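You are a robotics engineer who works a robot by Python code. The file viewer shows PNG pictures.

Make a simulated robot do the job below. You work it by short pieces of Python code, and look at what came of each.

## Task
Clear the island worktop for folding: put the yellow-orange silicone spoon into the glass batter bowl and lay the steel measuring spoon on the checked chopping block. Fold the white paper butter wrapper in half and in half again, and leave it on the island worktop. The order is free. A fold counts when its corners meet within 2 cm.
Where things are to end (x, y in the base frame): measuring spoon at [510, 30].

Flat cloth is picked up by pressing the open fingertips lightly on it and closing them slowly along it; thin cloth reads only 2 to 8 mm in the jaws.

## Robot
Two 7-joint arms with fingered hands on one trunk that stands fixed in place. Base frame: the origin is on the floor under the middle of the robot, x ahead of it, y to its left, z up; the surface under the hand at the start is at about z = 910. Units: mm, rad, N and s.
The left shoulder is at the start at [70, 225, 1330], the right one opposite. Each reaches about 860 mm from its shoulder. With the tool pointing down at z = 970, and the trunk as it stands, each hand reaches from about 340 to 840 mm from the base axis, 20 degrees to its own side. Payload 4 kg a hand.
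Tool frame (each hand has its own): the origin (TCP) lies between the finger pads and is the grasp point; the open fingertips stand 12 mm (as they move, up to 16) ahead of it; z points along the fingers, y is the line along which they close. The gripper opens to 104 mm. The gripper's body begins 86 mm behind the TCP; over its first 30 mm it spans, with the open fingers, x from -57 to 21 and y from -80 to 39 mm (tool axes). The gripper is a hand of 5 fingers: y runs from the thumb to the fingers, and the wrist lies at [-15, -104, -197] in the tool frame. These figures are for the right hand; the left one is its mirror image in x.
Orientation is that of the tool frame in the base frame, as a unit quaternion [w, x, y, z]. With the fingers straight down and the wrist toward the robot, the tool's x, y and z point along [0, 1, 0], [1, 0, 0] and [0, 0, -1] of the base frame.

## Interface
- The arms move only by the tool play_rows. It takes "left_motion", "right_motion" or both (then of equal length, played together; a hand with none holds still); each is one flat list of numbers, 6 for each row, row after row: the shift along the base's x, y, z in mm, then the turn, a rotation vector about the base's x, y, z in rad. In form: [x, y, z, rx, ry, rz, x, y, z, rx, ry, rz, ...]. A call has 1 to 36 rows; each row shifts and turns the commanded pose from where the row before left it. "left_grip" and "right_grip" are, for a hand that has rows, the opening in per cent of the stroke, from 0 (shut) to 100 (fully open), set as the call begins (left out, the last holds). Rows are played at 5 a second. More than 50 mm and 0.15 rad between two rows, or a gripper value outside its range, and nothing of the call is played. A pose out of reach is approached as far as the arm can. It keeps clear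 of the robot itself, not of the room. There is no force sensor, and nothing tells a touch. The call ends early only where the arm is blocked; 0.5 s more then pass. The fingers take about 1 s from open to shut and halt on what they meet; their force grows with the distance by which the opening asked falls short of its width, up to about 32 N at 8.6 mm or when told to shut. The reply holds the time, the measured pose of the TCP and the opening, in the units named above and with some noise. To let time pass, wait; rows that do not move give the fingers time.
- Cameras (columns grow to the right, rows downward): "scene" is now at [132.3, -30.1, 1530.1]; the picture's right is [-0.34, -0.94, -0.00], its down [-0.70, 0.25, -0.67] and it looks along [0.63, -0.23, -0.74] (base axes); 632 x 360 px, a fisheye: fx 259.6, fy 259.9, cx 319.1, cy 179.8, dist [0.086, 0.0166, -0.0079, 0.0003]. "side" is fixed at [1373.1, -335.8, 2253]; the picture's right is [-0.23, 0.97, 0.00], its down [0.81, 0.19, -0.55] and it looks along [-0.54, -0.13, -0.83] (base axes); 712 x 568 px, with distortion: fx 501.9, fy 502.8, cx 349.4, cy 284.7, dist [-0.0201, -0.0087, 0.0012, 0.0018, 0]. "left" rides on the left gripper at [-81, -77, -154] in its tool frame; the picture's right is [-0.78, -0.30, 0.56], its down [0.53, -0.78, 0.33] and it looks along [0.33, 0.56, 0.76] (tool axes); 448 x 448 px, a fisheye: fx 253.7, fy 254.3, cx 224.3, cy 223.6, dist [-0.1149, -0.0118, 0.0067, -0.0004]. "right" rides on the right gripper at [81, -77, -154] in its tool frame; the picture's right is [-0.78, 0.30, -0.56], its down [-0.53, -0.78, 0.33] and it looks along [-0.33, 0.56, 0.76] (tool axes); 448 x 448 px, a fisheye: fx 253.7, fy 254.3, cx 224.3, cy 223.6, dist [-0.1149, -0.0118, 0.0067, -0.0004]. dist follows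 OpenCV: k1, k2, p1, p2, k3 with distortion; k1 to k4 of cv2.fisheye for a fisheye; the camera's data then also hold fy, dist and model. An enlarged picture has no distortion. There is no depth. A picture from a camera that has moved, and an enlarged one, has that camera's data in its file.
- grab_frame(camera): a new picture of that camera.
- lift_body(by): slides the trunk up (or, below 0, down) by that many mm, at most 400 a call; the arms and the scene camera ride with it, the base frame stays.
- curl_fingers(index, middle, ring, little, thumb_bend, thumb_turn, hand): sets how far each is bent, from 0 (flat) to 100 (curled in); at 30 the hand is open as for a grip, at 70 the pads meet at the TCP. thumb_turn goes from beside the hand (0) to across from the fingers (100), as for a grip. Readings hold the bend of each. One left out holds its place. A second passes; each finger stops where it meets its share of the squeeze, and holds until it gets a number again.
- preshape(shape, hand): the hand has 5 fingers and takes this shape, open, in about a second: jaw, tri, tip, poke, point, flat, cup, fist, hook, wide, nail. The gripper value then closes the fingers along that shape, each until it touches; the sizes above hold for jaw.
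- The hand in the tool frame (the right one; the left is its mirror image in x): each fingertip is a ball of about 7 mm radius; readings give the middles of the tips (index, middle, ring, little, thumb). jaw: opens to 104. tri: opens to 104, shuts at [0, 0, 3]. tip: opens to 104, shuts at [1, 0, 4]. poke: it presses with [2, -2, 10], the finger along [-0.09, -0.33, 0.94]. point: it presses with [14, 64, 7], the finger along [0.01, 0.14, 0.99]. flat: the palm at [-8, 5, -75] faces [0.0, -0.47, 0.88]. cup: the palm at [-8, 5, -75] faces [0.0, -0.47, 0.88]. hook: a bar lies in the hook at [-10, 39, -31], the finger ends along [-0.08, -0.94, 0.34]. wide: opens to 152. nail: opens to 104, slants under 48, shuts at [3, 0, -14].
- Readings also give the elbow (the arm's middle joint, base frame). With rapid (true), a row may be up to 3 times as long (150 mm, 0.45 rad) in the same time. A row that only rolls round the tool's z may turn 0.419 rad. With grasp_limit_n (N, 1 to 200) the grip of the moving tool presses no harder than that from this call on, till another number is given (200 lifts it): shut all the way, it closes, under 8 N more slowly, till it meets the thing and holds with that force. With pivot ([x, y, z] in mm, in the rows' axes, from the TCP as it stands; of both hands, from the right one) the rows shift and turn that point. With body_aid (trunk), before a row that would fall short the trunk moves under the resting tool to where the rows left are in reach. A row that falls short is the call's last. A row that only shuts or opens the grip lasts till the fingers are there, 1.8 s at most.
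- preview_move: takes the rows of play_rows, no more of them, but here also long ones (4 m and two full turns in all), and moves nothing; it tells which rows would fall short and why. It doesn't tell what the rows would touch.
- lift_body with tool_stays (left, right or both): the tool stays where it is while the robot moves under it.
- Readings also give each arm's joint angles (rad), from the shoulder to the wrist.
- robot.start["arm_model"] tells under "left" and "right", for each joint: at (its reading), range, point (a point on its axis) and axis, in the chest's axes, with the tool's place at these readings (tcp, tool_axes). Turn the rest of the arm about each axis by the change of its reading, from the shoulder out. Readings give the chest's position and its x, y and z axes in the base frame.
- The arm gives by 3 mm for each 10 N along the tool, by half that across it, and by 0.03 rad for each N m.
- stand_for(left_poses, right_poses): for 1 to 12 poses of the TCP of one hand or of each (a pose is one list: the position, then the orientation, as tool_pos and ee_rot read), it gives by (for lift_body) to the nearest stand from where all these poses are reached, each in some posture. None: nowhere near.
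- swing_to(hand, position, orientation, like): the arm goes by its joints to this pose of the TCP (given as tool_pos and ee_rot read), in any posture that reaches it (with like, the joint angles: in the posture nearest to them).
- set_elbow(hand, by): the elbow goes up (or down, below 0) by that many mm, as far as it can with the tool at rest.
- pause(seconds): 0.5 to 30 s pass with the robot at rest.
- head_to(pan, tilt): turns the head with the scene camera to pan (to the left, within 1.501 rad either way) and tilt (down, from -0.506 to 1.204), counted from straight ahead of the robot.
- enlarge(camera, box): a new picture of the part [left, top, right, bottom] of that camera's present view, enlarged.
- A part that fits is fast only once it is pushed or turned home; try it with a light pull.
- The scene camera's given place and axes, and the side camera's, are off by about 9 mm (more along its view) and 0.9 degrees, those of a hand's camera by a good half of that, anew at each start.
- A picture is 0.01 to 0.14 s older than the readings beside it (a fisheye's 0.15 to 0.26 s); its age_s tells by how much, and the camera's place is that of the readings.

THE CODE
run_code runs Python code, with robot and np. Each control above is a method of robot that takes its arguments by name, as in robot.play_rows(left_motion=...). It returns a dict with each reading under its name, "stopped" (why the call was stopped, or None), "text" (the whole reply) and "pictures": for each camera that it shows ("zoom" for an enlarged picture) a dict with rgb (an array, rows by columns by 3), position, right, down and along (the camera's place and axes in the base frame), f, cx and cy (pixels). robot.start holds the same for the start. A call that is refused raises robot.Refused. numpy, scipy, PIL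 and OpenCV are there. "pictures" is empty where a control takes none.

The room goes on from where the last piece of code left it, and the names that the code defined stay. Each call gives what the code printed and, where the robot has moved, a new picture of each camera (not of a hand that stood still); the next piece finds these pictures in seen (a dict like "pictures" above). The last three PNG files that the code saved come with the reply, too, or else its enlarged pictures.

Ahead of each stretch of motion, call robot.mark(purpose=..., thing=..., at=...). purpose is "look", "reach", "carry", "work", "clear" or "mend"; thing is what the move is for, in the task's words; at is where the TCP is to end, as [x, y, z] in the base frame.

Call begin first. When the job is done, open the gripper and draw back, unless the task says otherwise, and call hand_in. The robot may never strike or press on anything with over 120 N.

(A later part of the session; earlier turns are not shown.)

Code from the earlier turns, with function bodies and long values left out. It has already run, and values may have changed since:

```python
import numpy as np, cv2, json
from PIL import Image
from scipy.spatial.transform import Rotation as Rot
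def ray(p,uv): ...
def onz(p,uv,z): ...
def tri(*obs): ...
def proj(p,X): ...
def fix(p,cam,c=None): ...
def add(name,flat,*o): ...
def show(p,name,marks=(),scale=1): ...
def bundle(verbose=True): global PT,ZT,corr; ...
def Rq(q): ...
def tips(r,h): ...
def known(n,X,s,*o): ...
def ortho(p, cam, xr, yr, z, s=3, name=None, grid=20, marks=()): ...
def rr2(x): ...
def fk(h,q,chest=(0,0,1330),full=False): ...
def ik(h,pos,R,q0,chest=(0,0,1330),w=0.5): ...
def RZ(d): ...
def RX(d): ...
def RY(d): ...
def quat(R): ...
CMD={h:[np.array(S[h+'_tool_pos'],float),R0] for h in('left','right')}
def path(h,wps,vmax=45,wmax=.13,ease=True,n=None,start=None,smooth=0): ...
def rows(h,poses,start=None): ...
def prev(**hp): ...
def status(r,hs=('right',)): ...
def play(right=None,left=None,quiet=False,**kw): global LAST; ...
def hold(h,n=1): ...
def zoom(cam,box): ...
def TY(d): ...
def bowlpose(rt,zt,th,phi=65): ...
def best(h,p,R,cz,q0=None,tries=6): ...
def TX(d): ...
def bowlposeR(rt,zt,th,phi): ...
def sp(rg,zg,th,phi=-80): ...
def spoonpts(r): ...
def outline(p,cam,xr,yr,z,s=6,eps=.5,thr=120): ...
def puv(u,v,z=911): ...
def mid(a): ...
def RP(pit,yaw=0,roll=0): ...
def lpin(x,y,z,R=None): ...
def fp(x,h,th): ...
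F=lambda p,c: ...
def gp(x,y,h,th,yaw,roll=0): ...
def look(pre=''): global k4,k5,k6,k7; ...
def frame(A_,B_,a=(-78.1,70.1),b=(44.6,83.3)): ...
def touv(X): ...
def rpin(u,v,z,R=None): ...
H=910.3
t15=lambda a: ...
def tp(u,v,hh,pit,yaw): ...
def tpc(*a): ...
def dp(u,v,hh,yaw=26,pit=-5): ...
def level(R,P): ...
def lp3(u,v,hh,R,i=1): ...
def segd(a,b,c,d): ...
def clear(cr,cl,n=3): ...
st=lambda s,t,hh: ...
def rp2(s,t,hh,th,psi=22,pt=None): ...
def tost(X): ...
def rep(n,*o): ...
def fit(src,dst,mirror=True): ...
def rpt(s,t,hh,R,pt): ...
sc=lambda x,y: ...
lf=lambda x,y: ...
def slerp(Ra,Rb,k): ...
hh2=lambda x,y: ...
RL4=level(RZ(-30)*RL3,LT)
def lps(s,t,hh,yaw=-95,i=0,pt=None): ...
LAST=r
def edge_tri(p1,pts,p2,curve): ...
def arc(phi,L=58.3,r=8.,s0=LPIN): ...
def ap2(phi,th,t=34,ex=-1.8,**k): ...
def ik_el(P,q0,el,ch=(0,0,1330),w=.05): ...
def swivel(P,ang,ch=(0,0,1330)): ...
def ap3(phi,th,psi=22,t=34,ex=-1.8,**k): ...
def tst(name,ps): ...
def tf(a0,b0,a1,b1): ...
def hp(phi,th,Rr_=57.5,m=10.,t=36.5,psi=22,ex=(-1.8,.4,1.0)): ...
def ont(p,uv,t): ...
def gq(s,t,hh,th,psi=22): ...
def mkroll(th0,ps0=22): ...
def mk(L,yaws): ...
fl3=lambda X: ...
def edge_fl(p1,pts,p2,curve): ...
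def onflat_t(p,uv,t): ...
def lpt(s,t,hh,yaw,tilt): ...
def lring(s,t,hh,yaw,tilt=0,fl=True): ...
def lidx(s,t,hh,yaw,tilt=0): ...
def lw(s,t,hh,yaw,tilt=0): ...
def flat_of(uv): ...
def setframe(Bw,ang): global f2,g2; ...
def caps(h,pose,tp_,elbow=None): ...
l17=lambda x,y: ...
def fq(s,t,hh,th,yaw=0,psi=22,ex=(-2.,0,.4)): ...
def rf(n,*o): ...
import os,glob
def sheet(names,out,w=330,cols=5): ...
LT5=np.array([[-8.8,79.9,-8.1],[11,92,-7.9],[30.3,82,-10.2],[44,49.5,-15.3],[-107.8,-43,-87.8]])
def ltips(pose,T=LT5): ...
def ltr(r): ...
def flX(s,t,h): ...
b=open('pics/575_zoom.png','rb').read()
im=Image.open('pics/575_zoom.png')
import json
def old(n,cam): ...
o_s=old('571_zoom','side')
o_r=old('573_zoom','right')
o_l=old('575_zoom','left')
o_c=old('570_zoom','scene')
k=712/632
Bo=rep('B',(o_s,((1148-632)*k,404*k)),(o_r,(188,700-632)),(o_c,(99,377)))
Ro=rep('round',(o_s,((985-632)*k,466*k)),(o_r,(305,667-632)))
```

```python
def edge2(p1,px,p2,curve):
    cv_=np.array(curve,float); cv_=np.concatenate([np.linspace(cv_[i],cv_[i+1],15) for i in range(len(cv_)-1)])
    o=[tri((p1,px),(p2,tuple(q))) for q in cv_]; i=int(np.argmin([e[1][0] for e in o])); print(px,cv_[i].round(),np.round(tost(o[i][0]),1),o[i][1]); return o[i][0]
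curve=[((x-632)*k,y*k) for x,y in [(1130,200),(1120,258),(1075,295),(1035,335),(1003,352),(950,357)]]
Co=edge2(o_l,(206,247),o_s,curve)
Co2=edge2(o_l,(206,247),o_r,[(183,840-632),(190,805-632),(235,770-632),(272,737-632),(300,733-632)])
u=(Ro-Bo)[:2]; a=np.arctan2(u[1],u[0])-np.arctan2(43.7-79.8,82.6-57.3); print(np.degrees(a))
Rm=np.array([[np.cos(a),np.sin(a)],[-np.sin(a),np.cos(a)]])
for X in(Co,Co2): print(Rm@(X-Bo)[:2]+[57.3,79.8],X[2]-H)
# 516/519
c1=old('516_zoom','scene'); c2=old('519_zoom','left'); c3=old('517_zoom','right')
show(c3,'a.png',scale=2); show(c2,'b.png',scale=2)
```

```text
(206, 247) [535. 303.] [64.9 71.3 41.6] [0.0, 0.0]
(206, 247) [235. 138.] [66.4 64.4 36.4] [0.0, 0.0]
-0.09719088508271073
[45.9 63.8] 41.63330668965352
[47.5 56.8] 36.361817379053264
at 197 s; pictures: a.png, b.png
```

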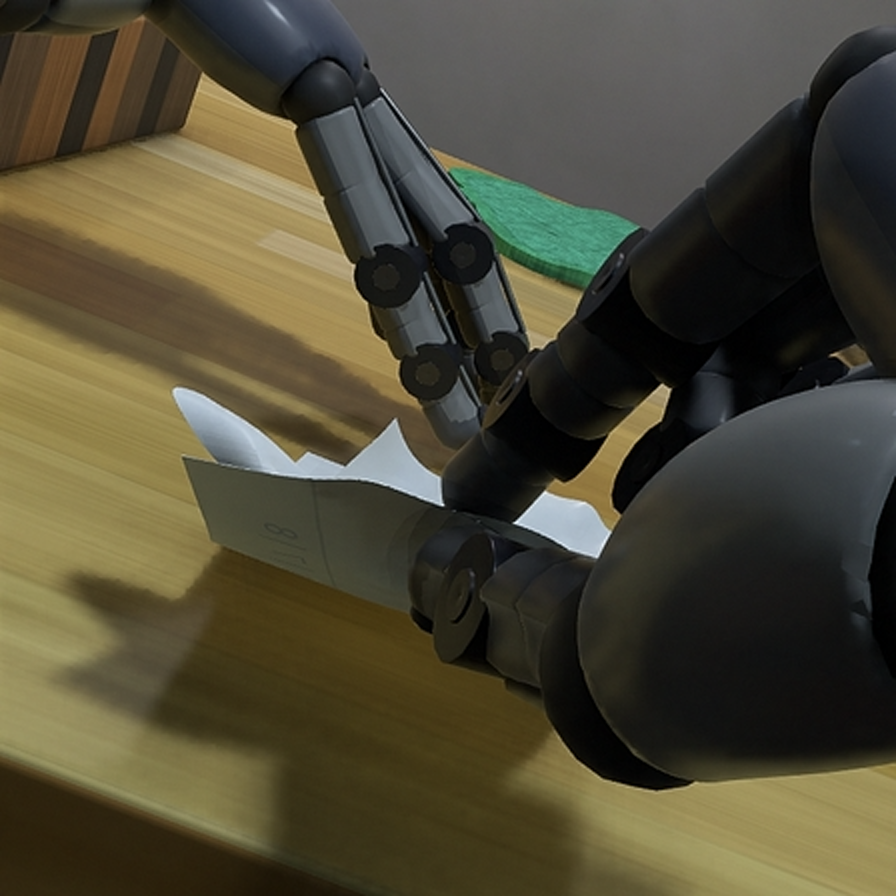

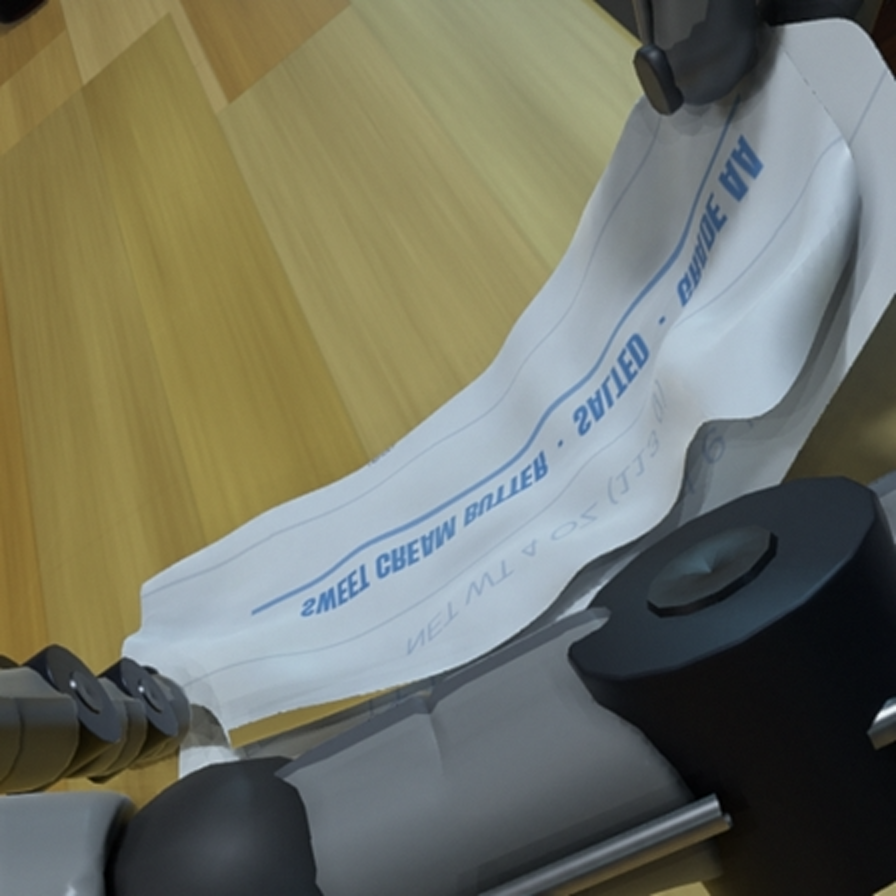

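```python
Cc_=rep('C',(c1,(118,281)),(c2,(114,364)),(c3,(198,209)))
Bc_=rep('B',(c1,(66,327)),(c3,(153,226)))
Tr=rep('tipR',(c1,(175,208)),(c2,(62,323)))
print('C-B',Cc_-Bc_)
# flat sheet
f1=old('004_zoom','right'); f2_=old('050_zoom','scene'); f3=old('002_zoom','scene')
pts={'A':(246,62),'B':(390,78),'round':(414,122),'tipR':(408,247),'notch':(378,250),'C':(352,287),'nn':(245,262),'tip':(215,280),'D':(206,243)}
Pw={n:onz(f1,uv,H+.3) for n,uv in pts.items()}
e=(Pw['B']-Pw['A'])[:2]; Lab=np.linalg.norm(e); e/=Lab; nrm=np.array([-e[1],e[0]])
for n,X in Pw.items(): d=(X-Pw['B'])[:2]; print(n,round(57.3+d@e,1),round(79.8-abs(d@nrm),1))
for n,uv in {'tip':(385,509),'D':(297,480),'C':(562,363),'e1':(204,399),'e2':(187,346),'e3':(66,301)}.items(): d=(onz(f2_,uv,H+.3)-Pw['B'])[:2]; print(n,round(57.3+d@e,1),round(79.8-abs(d@nrm),1))
```

```text
C [ 510.7 -280.8  932.2] sth [76.7 64.2 21.9] [0.3, 1.0, 0.7]
B [ 510.3 -263.6  915.3] sth [76.3 81.4  5. ] [0.2, 0.2]
tipR [ 524.  -306.6  940.3] sth [90.  38.4 30. ] [1.4, 1.4]
C-B [  0.4 -17.2  16.9]
A -64.4 79.8
B 57.3 79.8
round 81.5 44.8
tipR 80.4 -53.6
notch 54.4 -55.6
C 34.6 -81.4
nn -48.2 -62.6
tip -67.6 -73.8
D -76.9 -49.9
tip -66.7 -74.6
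D -78.4 -48.0
C 35.6 -80.6
e1 -72.4 -6.0
e2 -56.7 12.5
e3 -71.7 54.6
at 197 s; pictures: none, as the robot has not moved
```

```python
def turnabout(pose,X,deg,shift=(0,0,0)):
    Rz=RZ(deg); return X+Rz.apply(pose[0]-X)+np.array(shift,float),Rz*pose[1]
p0=tuple(CMD['left']); piv=flX(8,15,11)
P=[turnabout(p0,piv,-6*a,(0.8*a,0,-0.5*a)) for a in(.25,.55,.85,1,1)]
r=play(left=P,right=hold('right',1)); print(np.round(ltr(r),1))
zd=zoom('side',[410,277,450,309]); zs=zoom('scene',[345,190,390,235]); zr=zoom('right',[130,220,260,350])
```

```text
t 198.6 stopped None chest [-0.2, -0.0, 1330.1]
right [514.7, -307.4, 924.0] err [2.6 0.9 1.6] rot [ 0.  -0.1  0.1] w 7.2 bend [70.0, 95.0, 96.0, 97.0, 63.0, 100.0]
   q [0.651, 0.592, -0.394, 1.11, 1.03, -1.712, 0.469] elbow [254.0, -402.7, 1115.6]
   tips [[2.1, 5.3, 3.5], [-9.1, -5.6, -50.5], [-25.4, -7.2, -57.2], [-36.0, -8.1, -63.3], [-1.4, -18.0, 3.1]]
left [398.4, -265.2, 901.5] err [ 1.4  0.8 -0.2] rot [-0.3 -0.2  0.2] w 162.4 bend [13.0, 10.0, 13.0, 38.0, 5.0, 3.0]
   q [0.845, -0.133, -1.595, 1.368, 0.335, -0.869, 0.862] elbow [311.8, 162.5, 1114.1]
   tips [[-8.6, 81.8, -9.7], [11.3, 92.9, -8.0], [30.2, 83.1, -10.1], [42.9, 49.1, -14.5], [-107.8, -43.0, -87.8]]
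[[ -12.8   14.9   12.9]
 [   9.9   16.4   11.4]
 [  20.3   35.1   10.8]
 [  12.1   70.7    9.5]
 [-165.9   75.6   79.2]]
at 199 s; pictures: scene, left, side, 653_zoom.png, 654_zoom.png, 655_zoom.png
```

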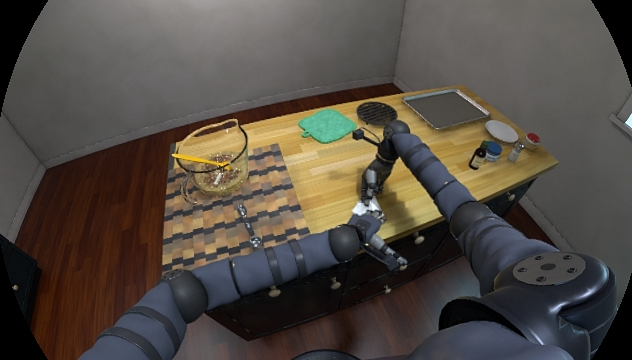

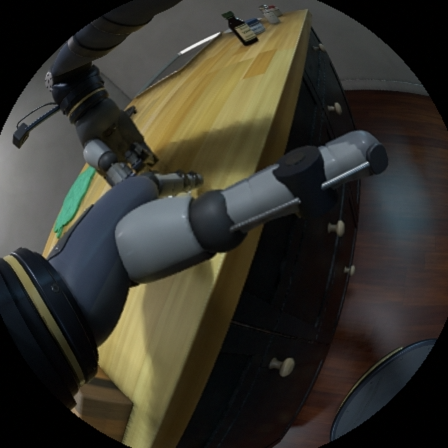

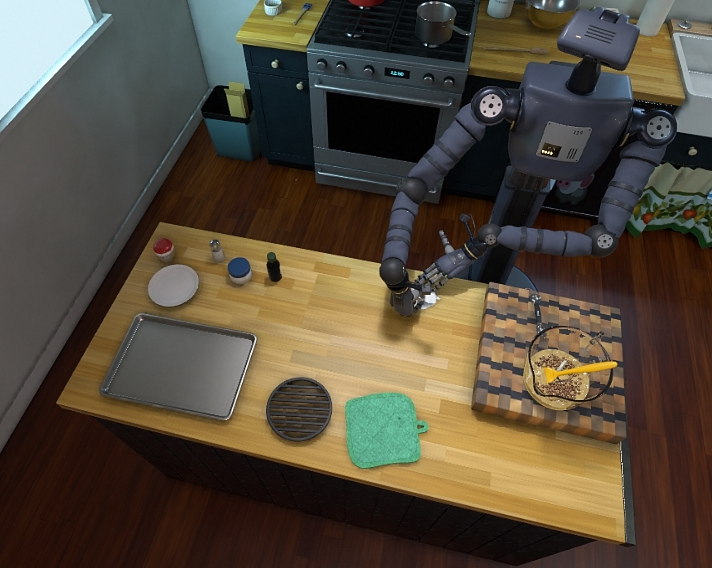

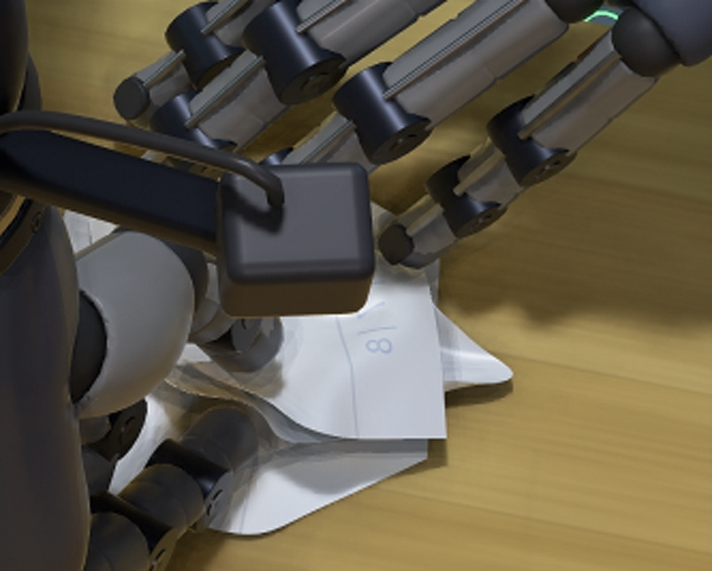

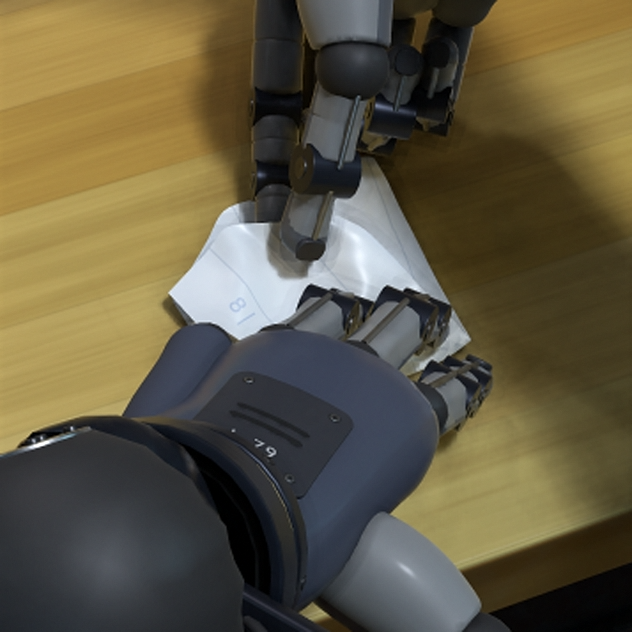

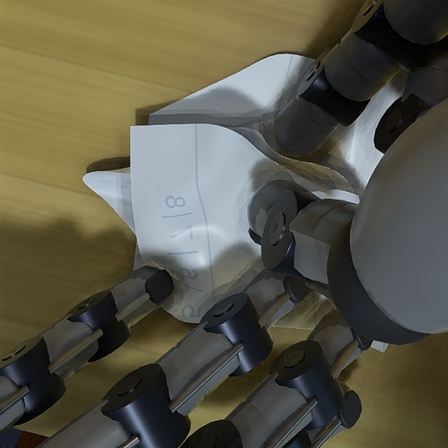

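```python
R_=F(zr,'right'); D_=F(zd,'side'); S=F(zs,'scene')
rf('A',(D_,(446,438)),(R_,(130,126)),(S,(168,291)))
rf('B',(D_,(427,459)),(R_,(148,116)))
rf('tip',(D_,(513,375)),(R_,(82,178)))
rf('round',(D_,(245,535)),(R_,(282,53)))
print('closed hinge',[fl3(onz(S,(470,341),H+h)) for h in(2,6,10)])
print('rear 5',[fl3(onz(R_,(185,322),H+h)) for h in(2,6,10)])
print('rear mid',[fl3(onz(R_,(295,329),H+h)) for h in(2,6,10)])
z1=zoom('side',[425,280,443,298]); z2=zoom('right',[155,280,205,330]); z3=zoom('right',[160,235,220,295])
```

```text
A flat [56.1 79.3  7.8] world [71.  82.6  7.8] [0.5 0.7 0.6]
B flat [56.5 77.  -0.1] world [71.6 80.3 -0.1] [0.8 0.8]
tip flat [37.7 92.3  5.9] world [51.6 94.   5.9] [0.5 0.5]
round flat [79.7 42.3 -1.5] world [97.7 47.7 -1.5] [1.3 1.3]
closed hinge [array([ 1.9, -1.2,  2. ]), array([-0.1,  1. ,  6. ]), array([-2.1,  3.3, 10. ])]
rear 5 [array([-5.8, 60.2,  2. ]), array([-2.5, 59.4,  6. ]), array([ 0.7, 58.8, 10. ])]
rear mid [array([-1.6, 28. ,  2. ]), array([ 1.6, 28. ,  6. ]), array([ 4.7, 28. , 10. ])]
at 199 s; pictures: 657_zoom.png, 658_zoom.png, 659_zoom.png
```

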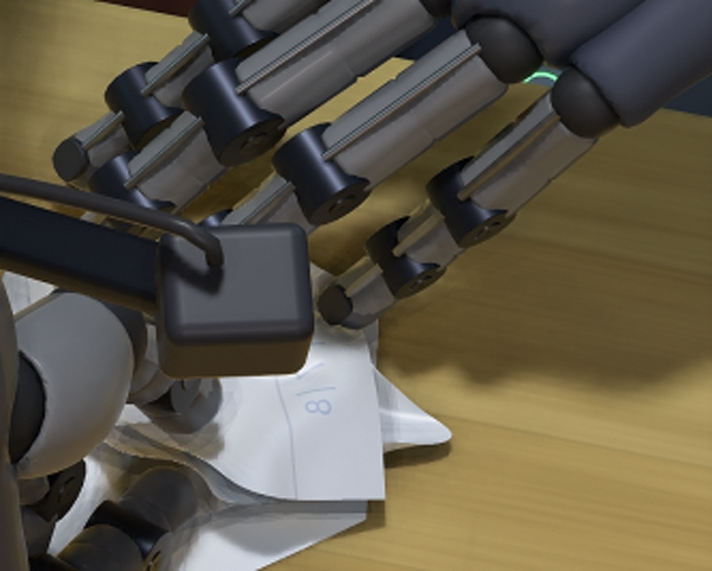

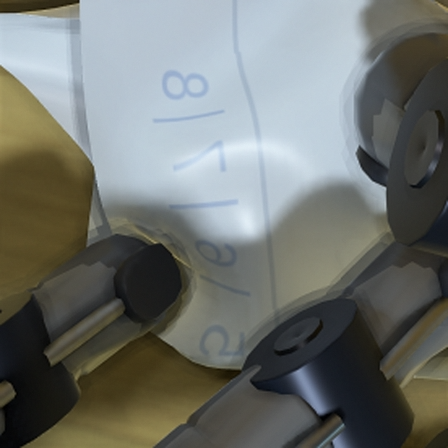

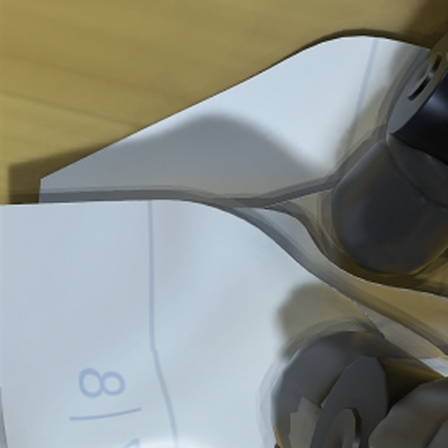

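```python
p0=tuple(CMD['left'])
def sh(p,ds,dt,dh): 
    d=flX(ds,dt,0)-flX(0,0,0); return p[0]+d+[0,0,dh],p[1]
print(np.round(ltips(p0)[:4],1))
P=[sh(p0,0,0,-3),sh(p0,0,0,-6),sh(p0,0,0,-6.5),sh(p0,0,0,-6.5),sh(p0,0,0,0),sh(p0,-2,0,5),sh(p0,-6.5,-1,5),sh(p0,-7.5,-1.5,0),sh(p0,-7.5,-1.5,-4),sh(p0,-7.5,-1.5,-6.5),sh(p0,-7.5,-1.5,-6.5),sh(p0,-7.5,-1.5,-6.5)]
r=play(left=P,right=hold('right',1)); print(np.round(ltr(r),1))
zd=zoom('side',[410,277,450,309]); zs=zoom('scene',[345,190,390,235]); zr=zoom('right',[130,220,260,350])
```

```text
[[-15.6  15.2  10.8]
 [  7.7  15.9  10.9]
 [ 18.2  35.   10.5]
 [ 11.8  70.1  10.2]]
t 201.0 stopped None chest [-0.3, 0.3, 1330.2]
right [514.1, -307.4, 924.1] err [2.  0.9 1.7] rot [ 0.  -0.2  0.2] w 7.3 bend [70.0, 95.0, 96.0, 97.0, 63.0, 100.0]
   q [0.649, 0.593, -0.394, 1.112, 1.03, -1.712, 0.468] elbow [254.0, -402.7, 1115.6]
   tips [[2.1, 5.3, 3.5], [-8.6, -5.4, -49.8], [-25.4, -7.2, -57.2], [-36.0, -8.1, -63.3], [-1.4, -18.0, 3.1]]
left [390.7, -269.1, 898.0] err [ 1.  -1.   2.8] rot [-0.6 -0.7  0.1] w 162.4 bend [13.0, 10.0, 13.0, 37.0, 5.0, 3.0]
   q [0.82, -0.14, -1.597, 1.367, 0.298, -0.869, 0.871] elbow [306.8, 160.0, 1108.8]
   tips [[-8.6, 81.8, -9.7], [11.3, 92.9, -8.0], [29.5, 83.1, -11.2], [42.9, 49.1, -14.5], [-107.8, -43.0, -87.8]]
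[[ -21.1   11.7   10.1]
 [   1.7   13.2    8.8]
 [  11.5   31.7    9.3]
 [   4.    67.5    6.6]
 [-174.6   73.    74.8]]
at 201 s; pictures: scene, left, side, 661_zoom.png, 662_zoom.png, 663_zoom.png
```

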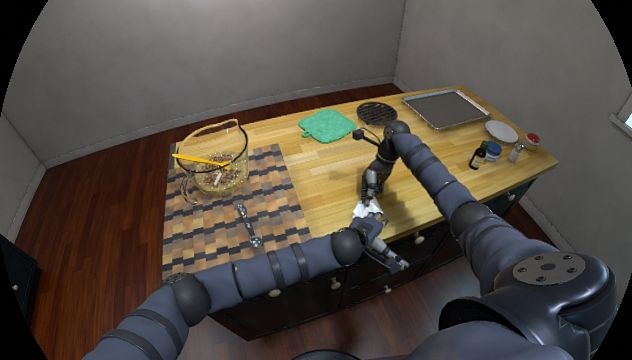

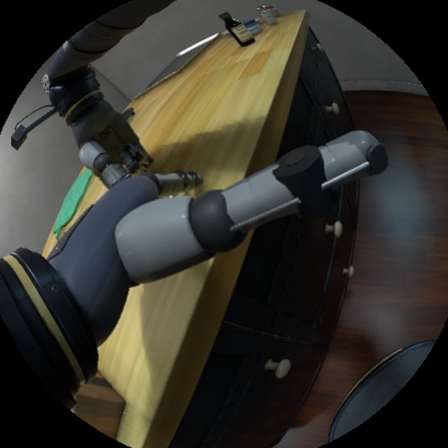

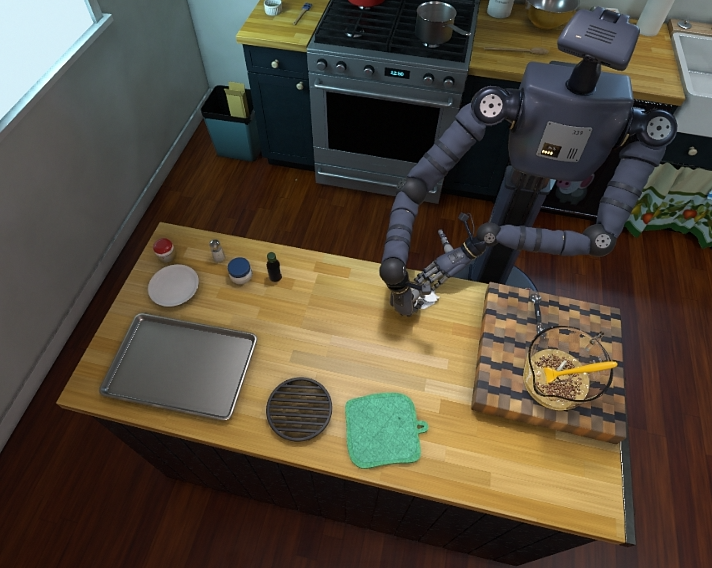

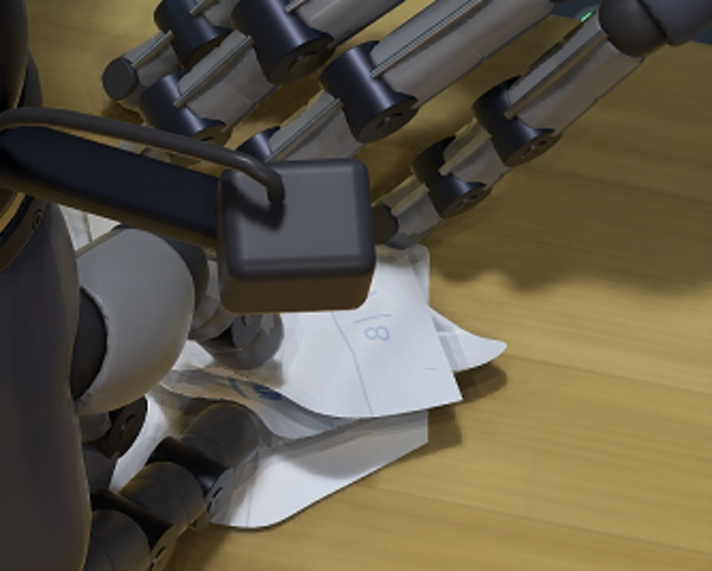

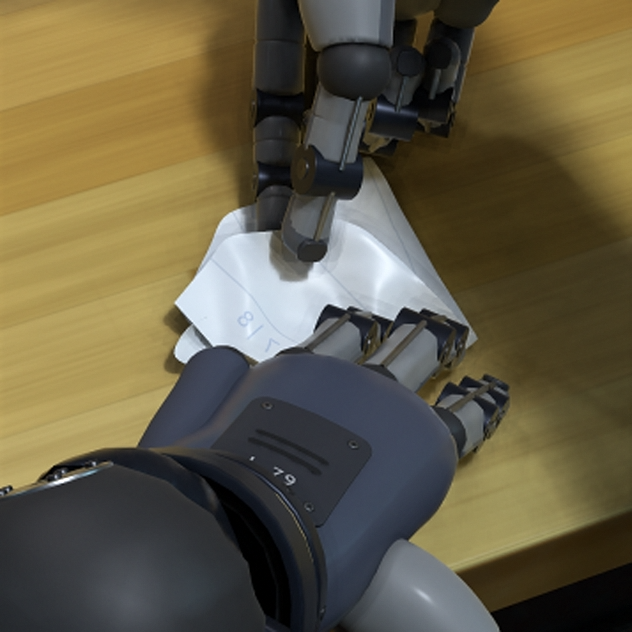

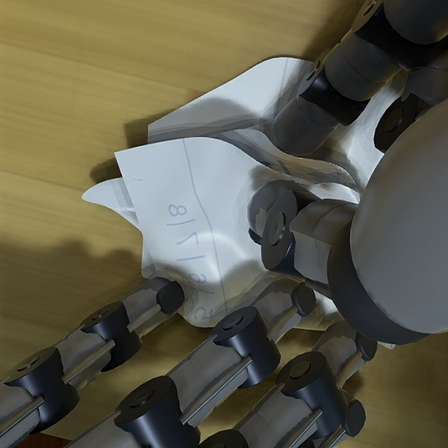

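```python
R_=F(zr,'right'); D_=F(zd,'side'); S=F(zs,'scene')
rf('A',(D_,(462,400)),(R_,(114,152)),(S,(174,302)))
rf('B',(D_,(428,442)),(R_,(148,124)))
rf('tip',(D_,(507,345)),(R_,(81,195)))
rf('round',(D_,(255,528)),(R_,(277,57)))
print('closed hinge',[fl3(onz(S,(478,342),H+h)) for h in(2,6,10)])
print('rear 5',[fl3(onz(R_,(198,328),H+h)) for h in(2,6,10)])
print('rear mid',[fl3(onz(R_,(295,329),H+h)) for h in(2,6,10)])
z1=zoom('side',[425,285,443,303]); z2=zoom('right',[150,275,200,325]); z3=zoom('right',[160,235,220,295])
```

```text
A flat [49.2 81.9 12.2] world [64.  84.6 12.2] [0.8 1.2 0.8]
B flat [55.8 76.3  5.2] world [71.  79.6  5.2] [0.7 0.7]
tip flat [38.  89.3 16.7] world [52.2 91.1 16.7] [0.2 0.2]
round flat [77.8 44.2 -1.5] world [95.6 49.4 -1.5] [1.3 1.3]
closed hinge [array([ 0.6, -3. ,  2. ]), array([-1.5, -0.9,  6. ]), array([-3.4,  1.4, 10. ])]
rear 5 [array([-7.8, 57. ,  2. ]), array([-4.6, 56.4,  6. ]), array([-1.3, 55.7, 10. ])]
rear mid [array([-2.5, 28.8,  2. ]), array([ 0.7, 28.8,  6. ]), array([ 3.8, 28.8, 10. ])]
at 201 s; pictures: 665_zoom.png, 666_zoom.png, 667_zoom.png
```

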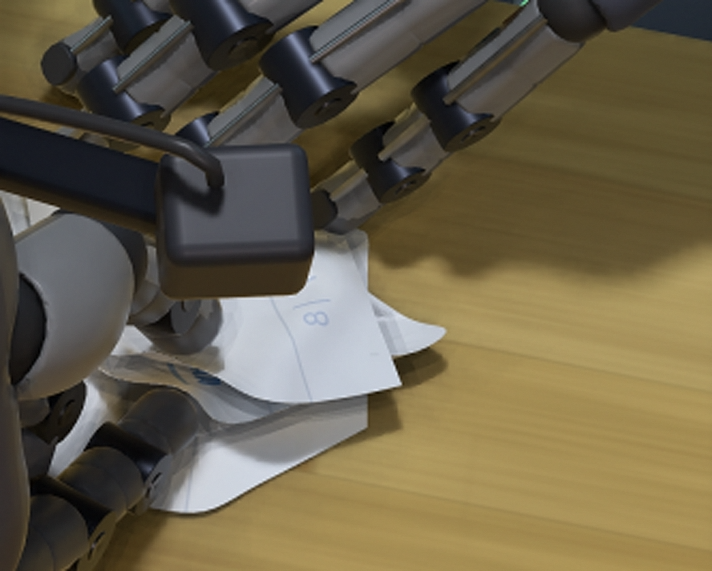

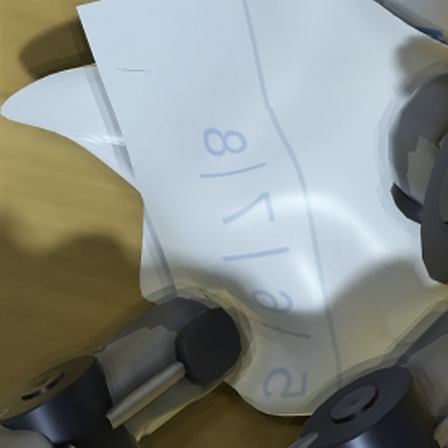

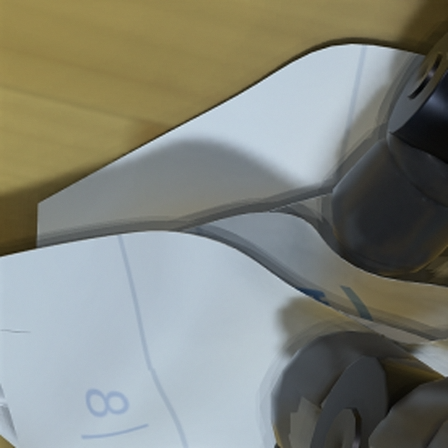

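```python
robot.mark(purpose='mend',thing='white paper butter wrapper',at=[float(v) for v in p0[0]])
p1=turnabout(p0,piv,-2.5); p1=sh(p1,0.3,-1.5,0)
def mix(a,b,u,dh): return a[0]+u*(b[0]-a[0])+[0,0,dh],Rot.from_rotvec(u*(b[1]*a[1].inv()).as_rotvec())*a[1]
pa_=sh(p0,-7.5,-1.5,0)
P=[mix(pa_,p1,0,-2),mix(pa_,p1,.15,0),mix(pa_,p1,.45,0),mix(pa_,p1,.75,0),mix(pa_,p1,1,0),mix(pa_,p1,1,-1),mix(pa_,p1,1,-4),mix(pa_,p1,1,-6.5),mix(pa_,p1,1,-6.5)]
r=play(left=P,right=hold('right',1)); print(np.round(ltr(r),1))
zd=zoom('side',[410,277,450,309]); zs=zoom('scene',[345,190,390,235]); zr=zoom('right',[130,220,260,350])
```

```text
t 202.9 stopped None chest [-0.6, 0.5, 1330.2]
right [513.8, -309.2, 924.6] err [ 1.7 -0.9  2.2] rot [ 0.  -0.1  0.1] w 7.5 bend [70.0, 95.0, 96.0, 97.0, 63.0, 100.0]
   q [0.649, 0.593, -0.394, 1.11, 1.03, -1.712, 0.468] elbow [254.0, -402.7, 1115.6]
   tips [[2.1, 5.3, 3.5], [-8.6, -5.4, -49.8], [-25.4, -7.2, -57.2], [-36.0, -8.1, -63.3], [-1.4, -18.0, 3.1]]
left [401.7, -264.8, 896.7] err [ 1.4 -0.1  1.5] rot [-0.6 -0.6 -0.1] w 162.4 bend [13.0, 10.0, 13.0, 38.0, 5.0, 3.0]
   q [0.85, -0.124, -1.597, 1.347, 0.372, -0.813, 0.798] elbow [311.6, 164.7, 1115.4]
   tips [[-8.6, 81.8, -9.7], [9.7, 92.9, -7.9], [28.9, 83.1, -10.4], [42.9, 49.1, -14.5], [-107.8, -43.0, -87.8]]
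[[ -13.    13.4    8.7]
 [   8.4   13.     7.4]
 [  19.9   31.4    7.2]
 [  14.6   67.9    5.3]
 [-163.5   81.6   73.6]]
at 203 s; pictures: scene, left, side, 669_zoom.png, 670_zoom.png, 671_zoom.png
```

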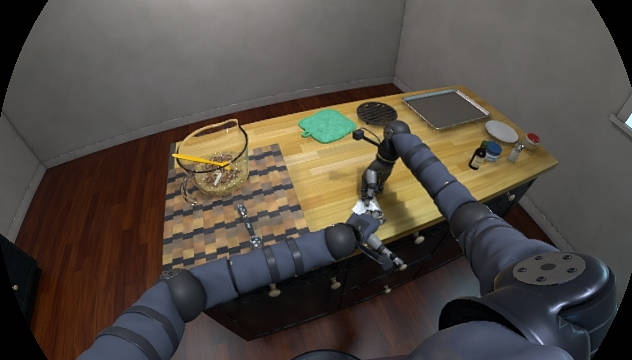

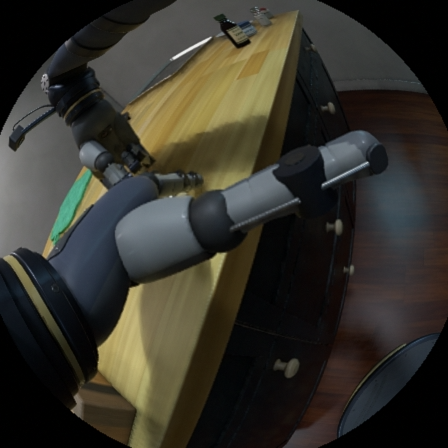

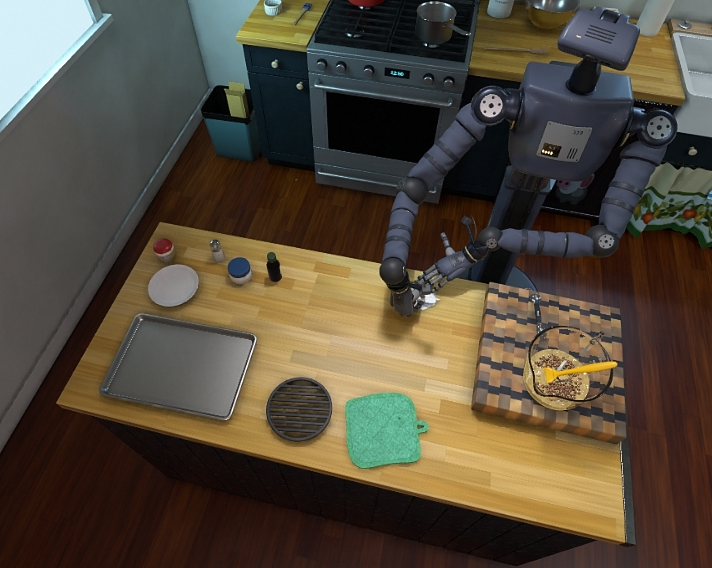

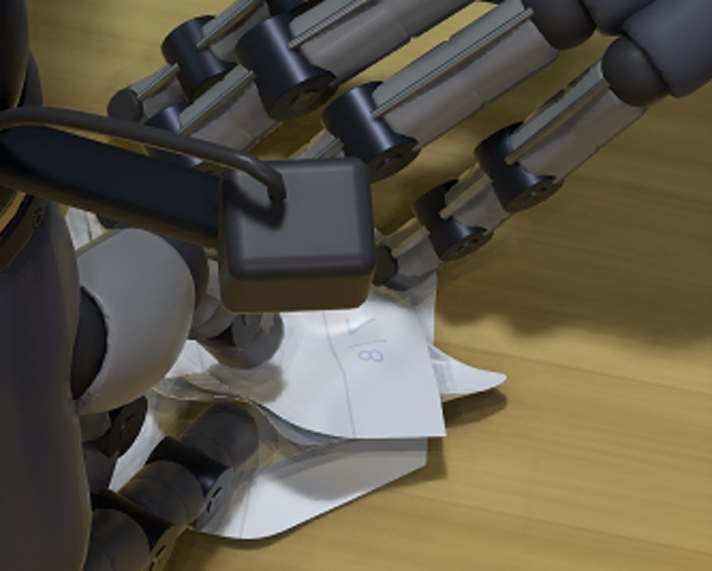

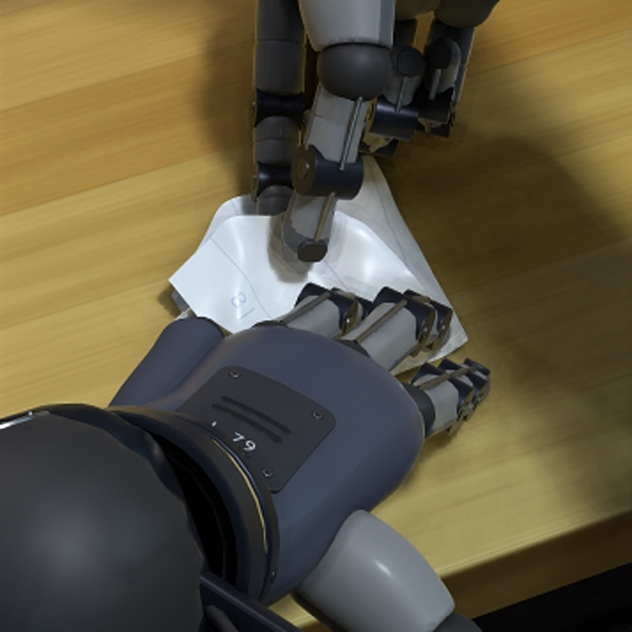

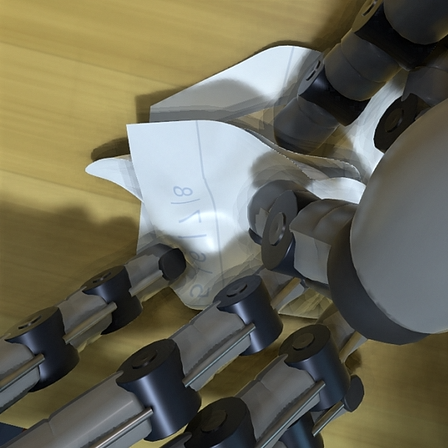

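```python
R_=F(zr,'right'); D_=F(zd,'side'); S=F(zs,'scene')
rf('A',(D_,(444,436)),(R_,(126,124)),(S,(168,280)))
rf('B',(D_,(425,465)),(R_,(150,108)))
robot.mark(purpose='work',thing='white paper butter wrapper',at=[float(v) for v in sh(p1,0,0,24)[0]])
P=[sh(p1,0,0,0),sh(p1,0,0,8),sh(p1,0,0,17),sh(p1,-2,1,23),sh(p1,-3,1.5,25),sh(p1,-3,1.5,25)]
r=play(left=P,right=hold('right',1)); print(np.round(ltr(r),1))
zd=zoom('side',[410,277,450,309]); zs=zoom('scene',[345,190,390,235]); zr=zoom('right',[130,220,260,350])
```

```text
A flat [57.6 79.2 11.6] world [72.6 82.6 11.6] [1.2 1.5 0.7]
B flat [59.3 76.6  2.4] world [74.5 80.2  2.4] [1.1 1.1]
t 205.0 stopped None chest [-0.4, 0.7, 1328.9]
right [514.1, -309.3, 924.3] err [ 2.  -1.   1.9] rot [ 0.  -0.2  0.2] w 7.5 bend [70.0, 95.0, 96.0, 97.0, 63.0, 100.0]
   q [0.648, 0.593, -0.394, 1.112, 1.031, -1.712, 0.469] elbow [250.7, -403.5, 1118.9]
   tips [[2.1, 5.3, 3.5], [-9.0, -6.7, -49.9], [-25.4, -7.2, -57.2], [-36.0, -8.1, -63.3], [-1.4, -18.0, 3.1]]
left [396.8, -263.7, 925.9] err [-0.4 -0.2 -0.8] rot [-0.2 -0.   0. ] w 162.4 bend [13.0, 10.0, 14.0, 38.0, 5.0, 3.0]
   q [0.883, -0.115, -1.569, 1.431, 0.412, -0.901, 0.794] elbow [323.1, 166.2, 1126.3]
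   tips [[-8.6, 81.8, -9.7], [9.3, 92.2, -7.8], [29.4, 82.0, -10.3], [42.9, 49.1, -14.5], [-107.8, -43.0, -87.8]]
[[ -17.5   14.8   37. ]
 [   3.2   14.8   35.3]
 [  15.2   34.    35. ]
 [  10.    69.4   33.7]
 [-167.5   82.3  103.9]]
at 205 s; pictures: scene, left, side, 674_zoom.png, 675_zoom.png, 676_zoom.png
```

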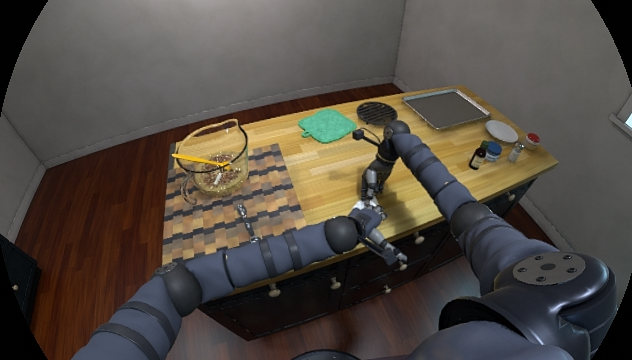

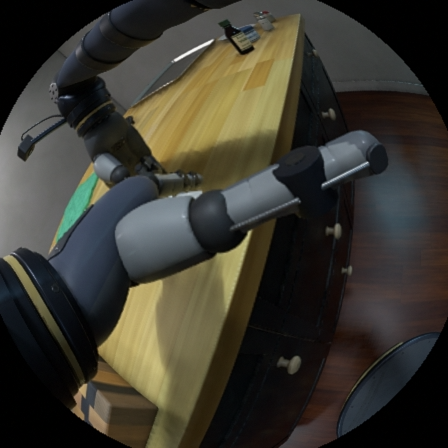

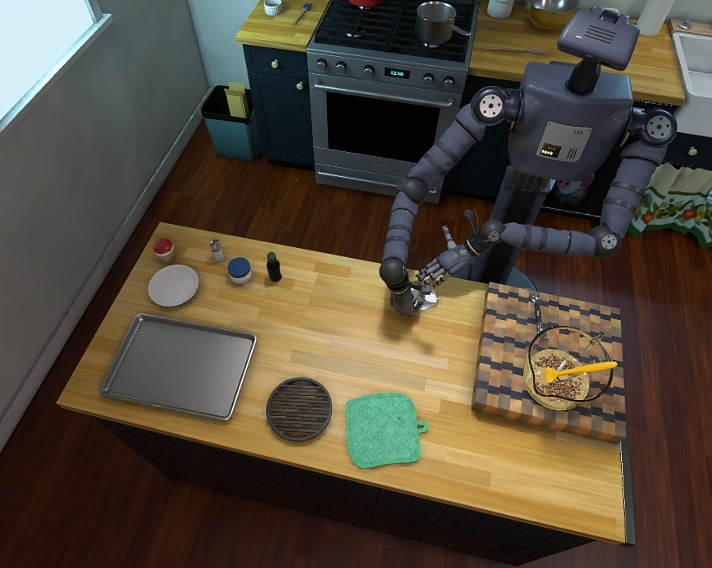

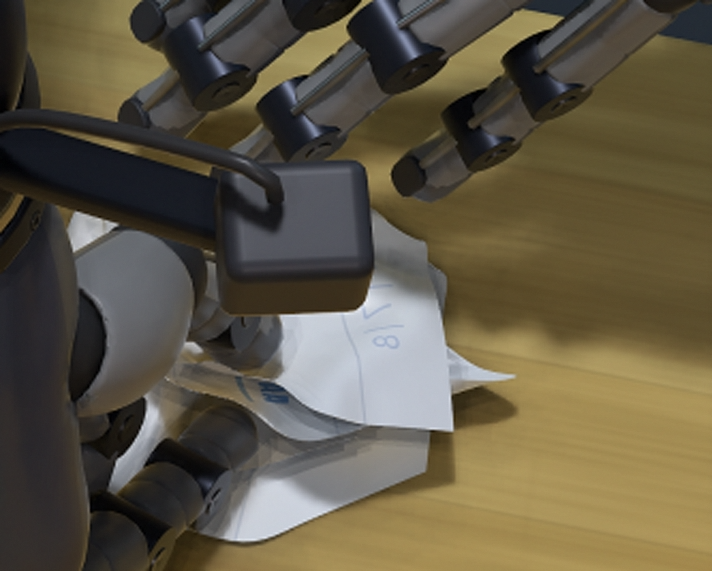

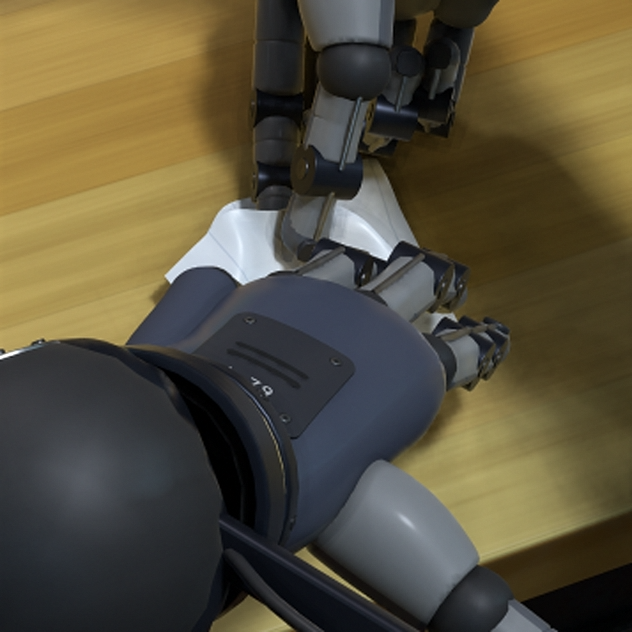

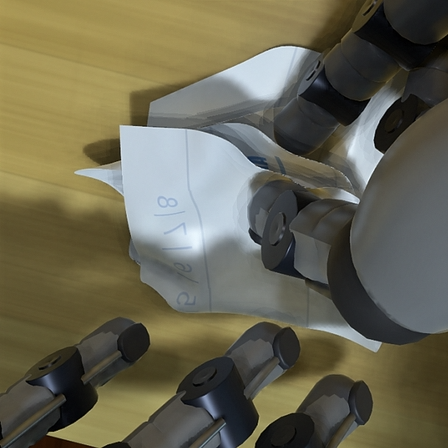

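```python
R_=F(zr,'right'); D_=F(zd,'side'); S=F(zs,'scene')
rf('A',(D_,(453,431)),(R_,(119,125)),(S,(164,277)))
rf('B',(D_,(426,470)),(R_,(150,102)))
rf('tip',(D_,(516,377)),(R_,(74,173)))
rf('round',(D_,(245,543)),(R_,(285,45)))
rf('k1',(D_,(426,243)),(R_,(141,278)))
rf('8',(D_,(385,343)),(R_,(166,203)))
print('closed hinge',[fl3(onz(R_,(378,351),H+h)) for h in(2,6,10)])
print('rear 5',[fl3(onz(R_,(185,312),H+h)) for h in(6,10,14,18)])
print('rear mid',[fl3(onz(R_,(275,320),H+h)) for h in(6,10,14,18)])
z1=zoom('side',[425,283,445,299]); z2=zoom('right',[148,262,198,312]); z3=zoom('right',[160,235,220,295])
```

```text
A flat [58.1 80.4 13.9] world [72.9 83.9 13.9] [0.8 1.2 0.7]
B flat [61.8 76.4  4. ] world [77.  80.2  4. ] [0.7 0.7]
tip flat [43.5 91.9 14.6] world [57.4 94.1 14.6] [0.7 0.7]
round flat [81.7 42.4 -1.6] world [99.6 48.  -1.6] [1.3 1.3]
k1 flat [13.8 72.1 13.2] world [29.5 71.9 13.2] [0.2 0.2]
8 flat [47.4 64.  27.4] world [63.7 66.6 27.4] [0.9 0.9]
closed hinge [array([-4.7,  3.7,  2. ]), array([-1.4,  4.2,  6. ]), array([ 1.7,  4.8, 10. ])]
rear 5 [array([ 0.2, 60.5,  6. ]), array([ 3.3, 59.7, 10. ]), array([ 6.5, 59. , 14. ]), array([ 9.7, 58.3, 18. ])]
rear mid [array([ 2.7, 34.6,  6. ]), array([ 5.8, 34.5, 10. ]), array([ 8.9, 34.4, 14. ]), array([12.1, 34.2, 18. ])]
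at 205 s; pictures: 678_zoom.png, 679_zoom.png, 680_zoom.png
```

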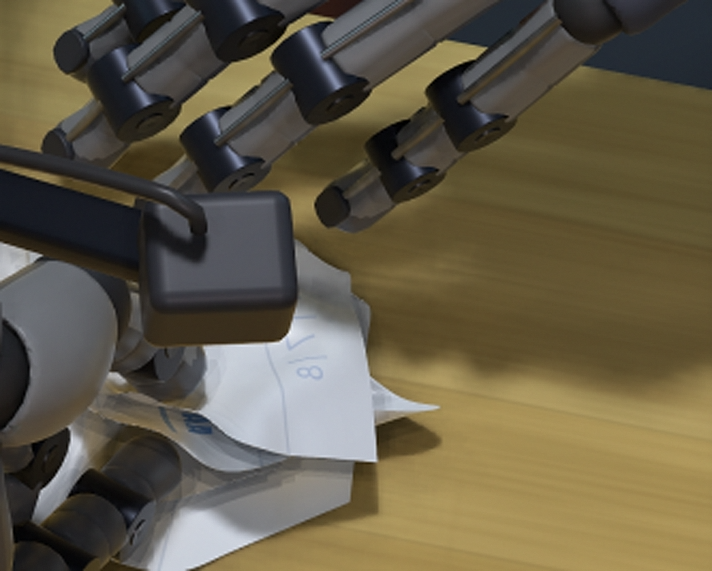

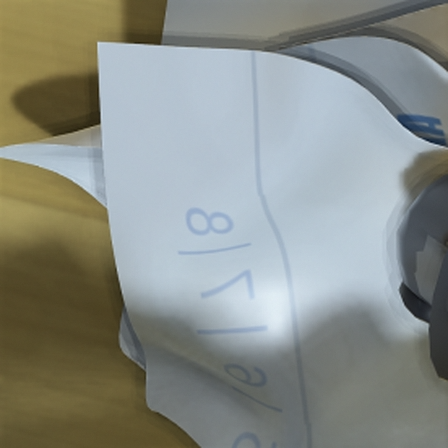

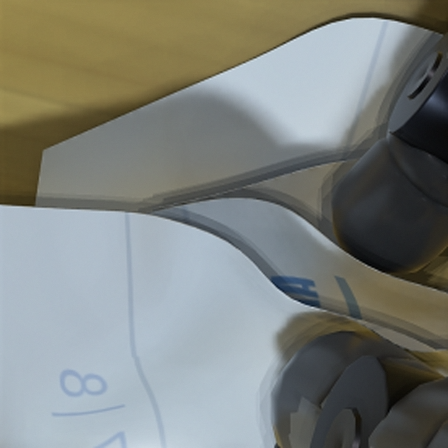

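```python
LM=np.array([9.8,92.2,-7.9])
def lmid(s,t,hh,yaw=-52):
    R=RZ(yaw+95)*RL4; return flX(s,t,hh)-R.apply(LM),R
def dab(s,t,yaw=-52,hp=3.5,up=29): return [lmid(s,t,h,yaw) for h in(up-5,13,6,hp,hp,hp,13,up-3)]
robot.mark(purpose='work',thing='white paper butter wrapper',at=[float(v) for v in lmid(5,57,29)[0]])
P=[lmid(2.5,9,31,-53)]+dab(2,7)+dab(5,26)+dab(6,42)+dab(6,57)
# keep sideways steps at the top only
Q=[]
pts=[(2,7),(5,26),(6,42),(6,57)]
Q=[lmid(2.5,9,31,-53)]
for i,(s,t) in enumerate(pts):
    Q+=[lmid(s,t,h) for h in(25,12,5,3.5,3.5,14,27)]
    if i<3: Q+=[lmid((s+pts[i+1][0])/2,(t+pts[i+1][1])/2,30)]
Q+=[lmid(5,57,34),lmid(5,57,35)]
print(len(Q),robot.preview_move(left_motion=rows('left',Q))['text'][:60])
cr=caps('right',(np.array(LAST['right_tool_pos']),Rot.from_quat(np.roll(LAST['right_ee_rot'],-1))),LAST['right_fingertips'],LAST['right_elbow'])
print(min(clear(cr,caps('left',q,LT5))[0] for q in Q))
r=play(left=Q,right=hold('right',1)); print(np.round(ltr(r),1))
zd=zoom('side',[410,277,450,309]); zs=zoom('scene',[345,190,390,235]); zr=zoom('right',[130,220,260,350])
```

```text
34 every row is in reach
left fingertips at the last pose, as n
(15, 'tht', 'f2t')
t 212.1 stopped None chest [-0.5, 0.7, 1329.3]
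right [515.0, -307.8, 923.7] err [2.9 0.5 1.3] rot [-0.  -0.1 -0. ] w 7.4 bend [70.0, 95.0, 96.0, 97.0, 63.0, 100.0]
   q [0.648, 0.593, -0.394, 1.11, 1.03, -1.712, 0.469] elbow [250.7, -403.5, 1118.9]
   tips [[2.1, 5.3, 3.5], [-7.2, -5.7, -50.7], [-25.4, -7.2, -57.2], [-36.0, -8.1, -63.3], [-1.4, -18.0, 3.1]]
left [392.4, -224.6, 925.6] err [ 0.6 -0.1 -0.2] rot [-0.   0.   0.1] w 162.4 bend [13.0, 10.0, 14.0, 38.0, 5.0, 3.0]
   q [0.869, 0.0, -1.576, 1.585, 0.356, -0.956, 0.869] elbow [321.6, 204.0, 1117.1]
   tips [[-8.6, 81.8, -9.7], [9.3, 92.2, -7.8], [30.4, 80.5, -9.8], [42.9, 49.1, -14.5], [-107.8, -43.0, -87.8]]
[[ -15.5   55.7   36.5]
 [   5.3   56.6   34.8]
 [  16.4   78.    33.8]
 [   9.6  111.4   33.3]
 [-168.2  116.3  103.6]]
at 212 s; pictures: scene, left, side, 683_zoom.png, 684_zoom.png, 685_zoom.png
```

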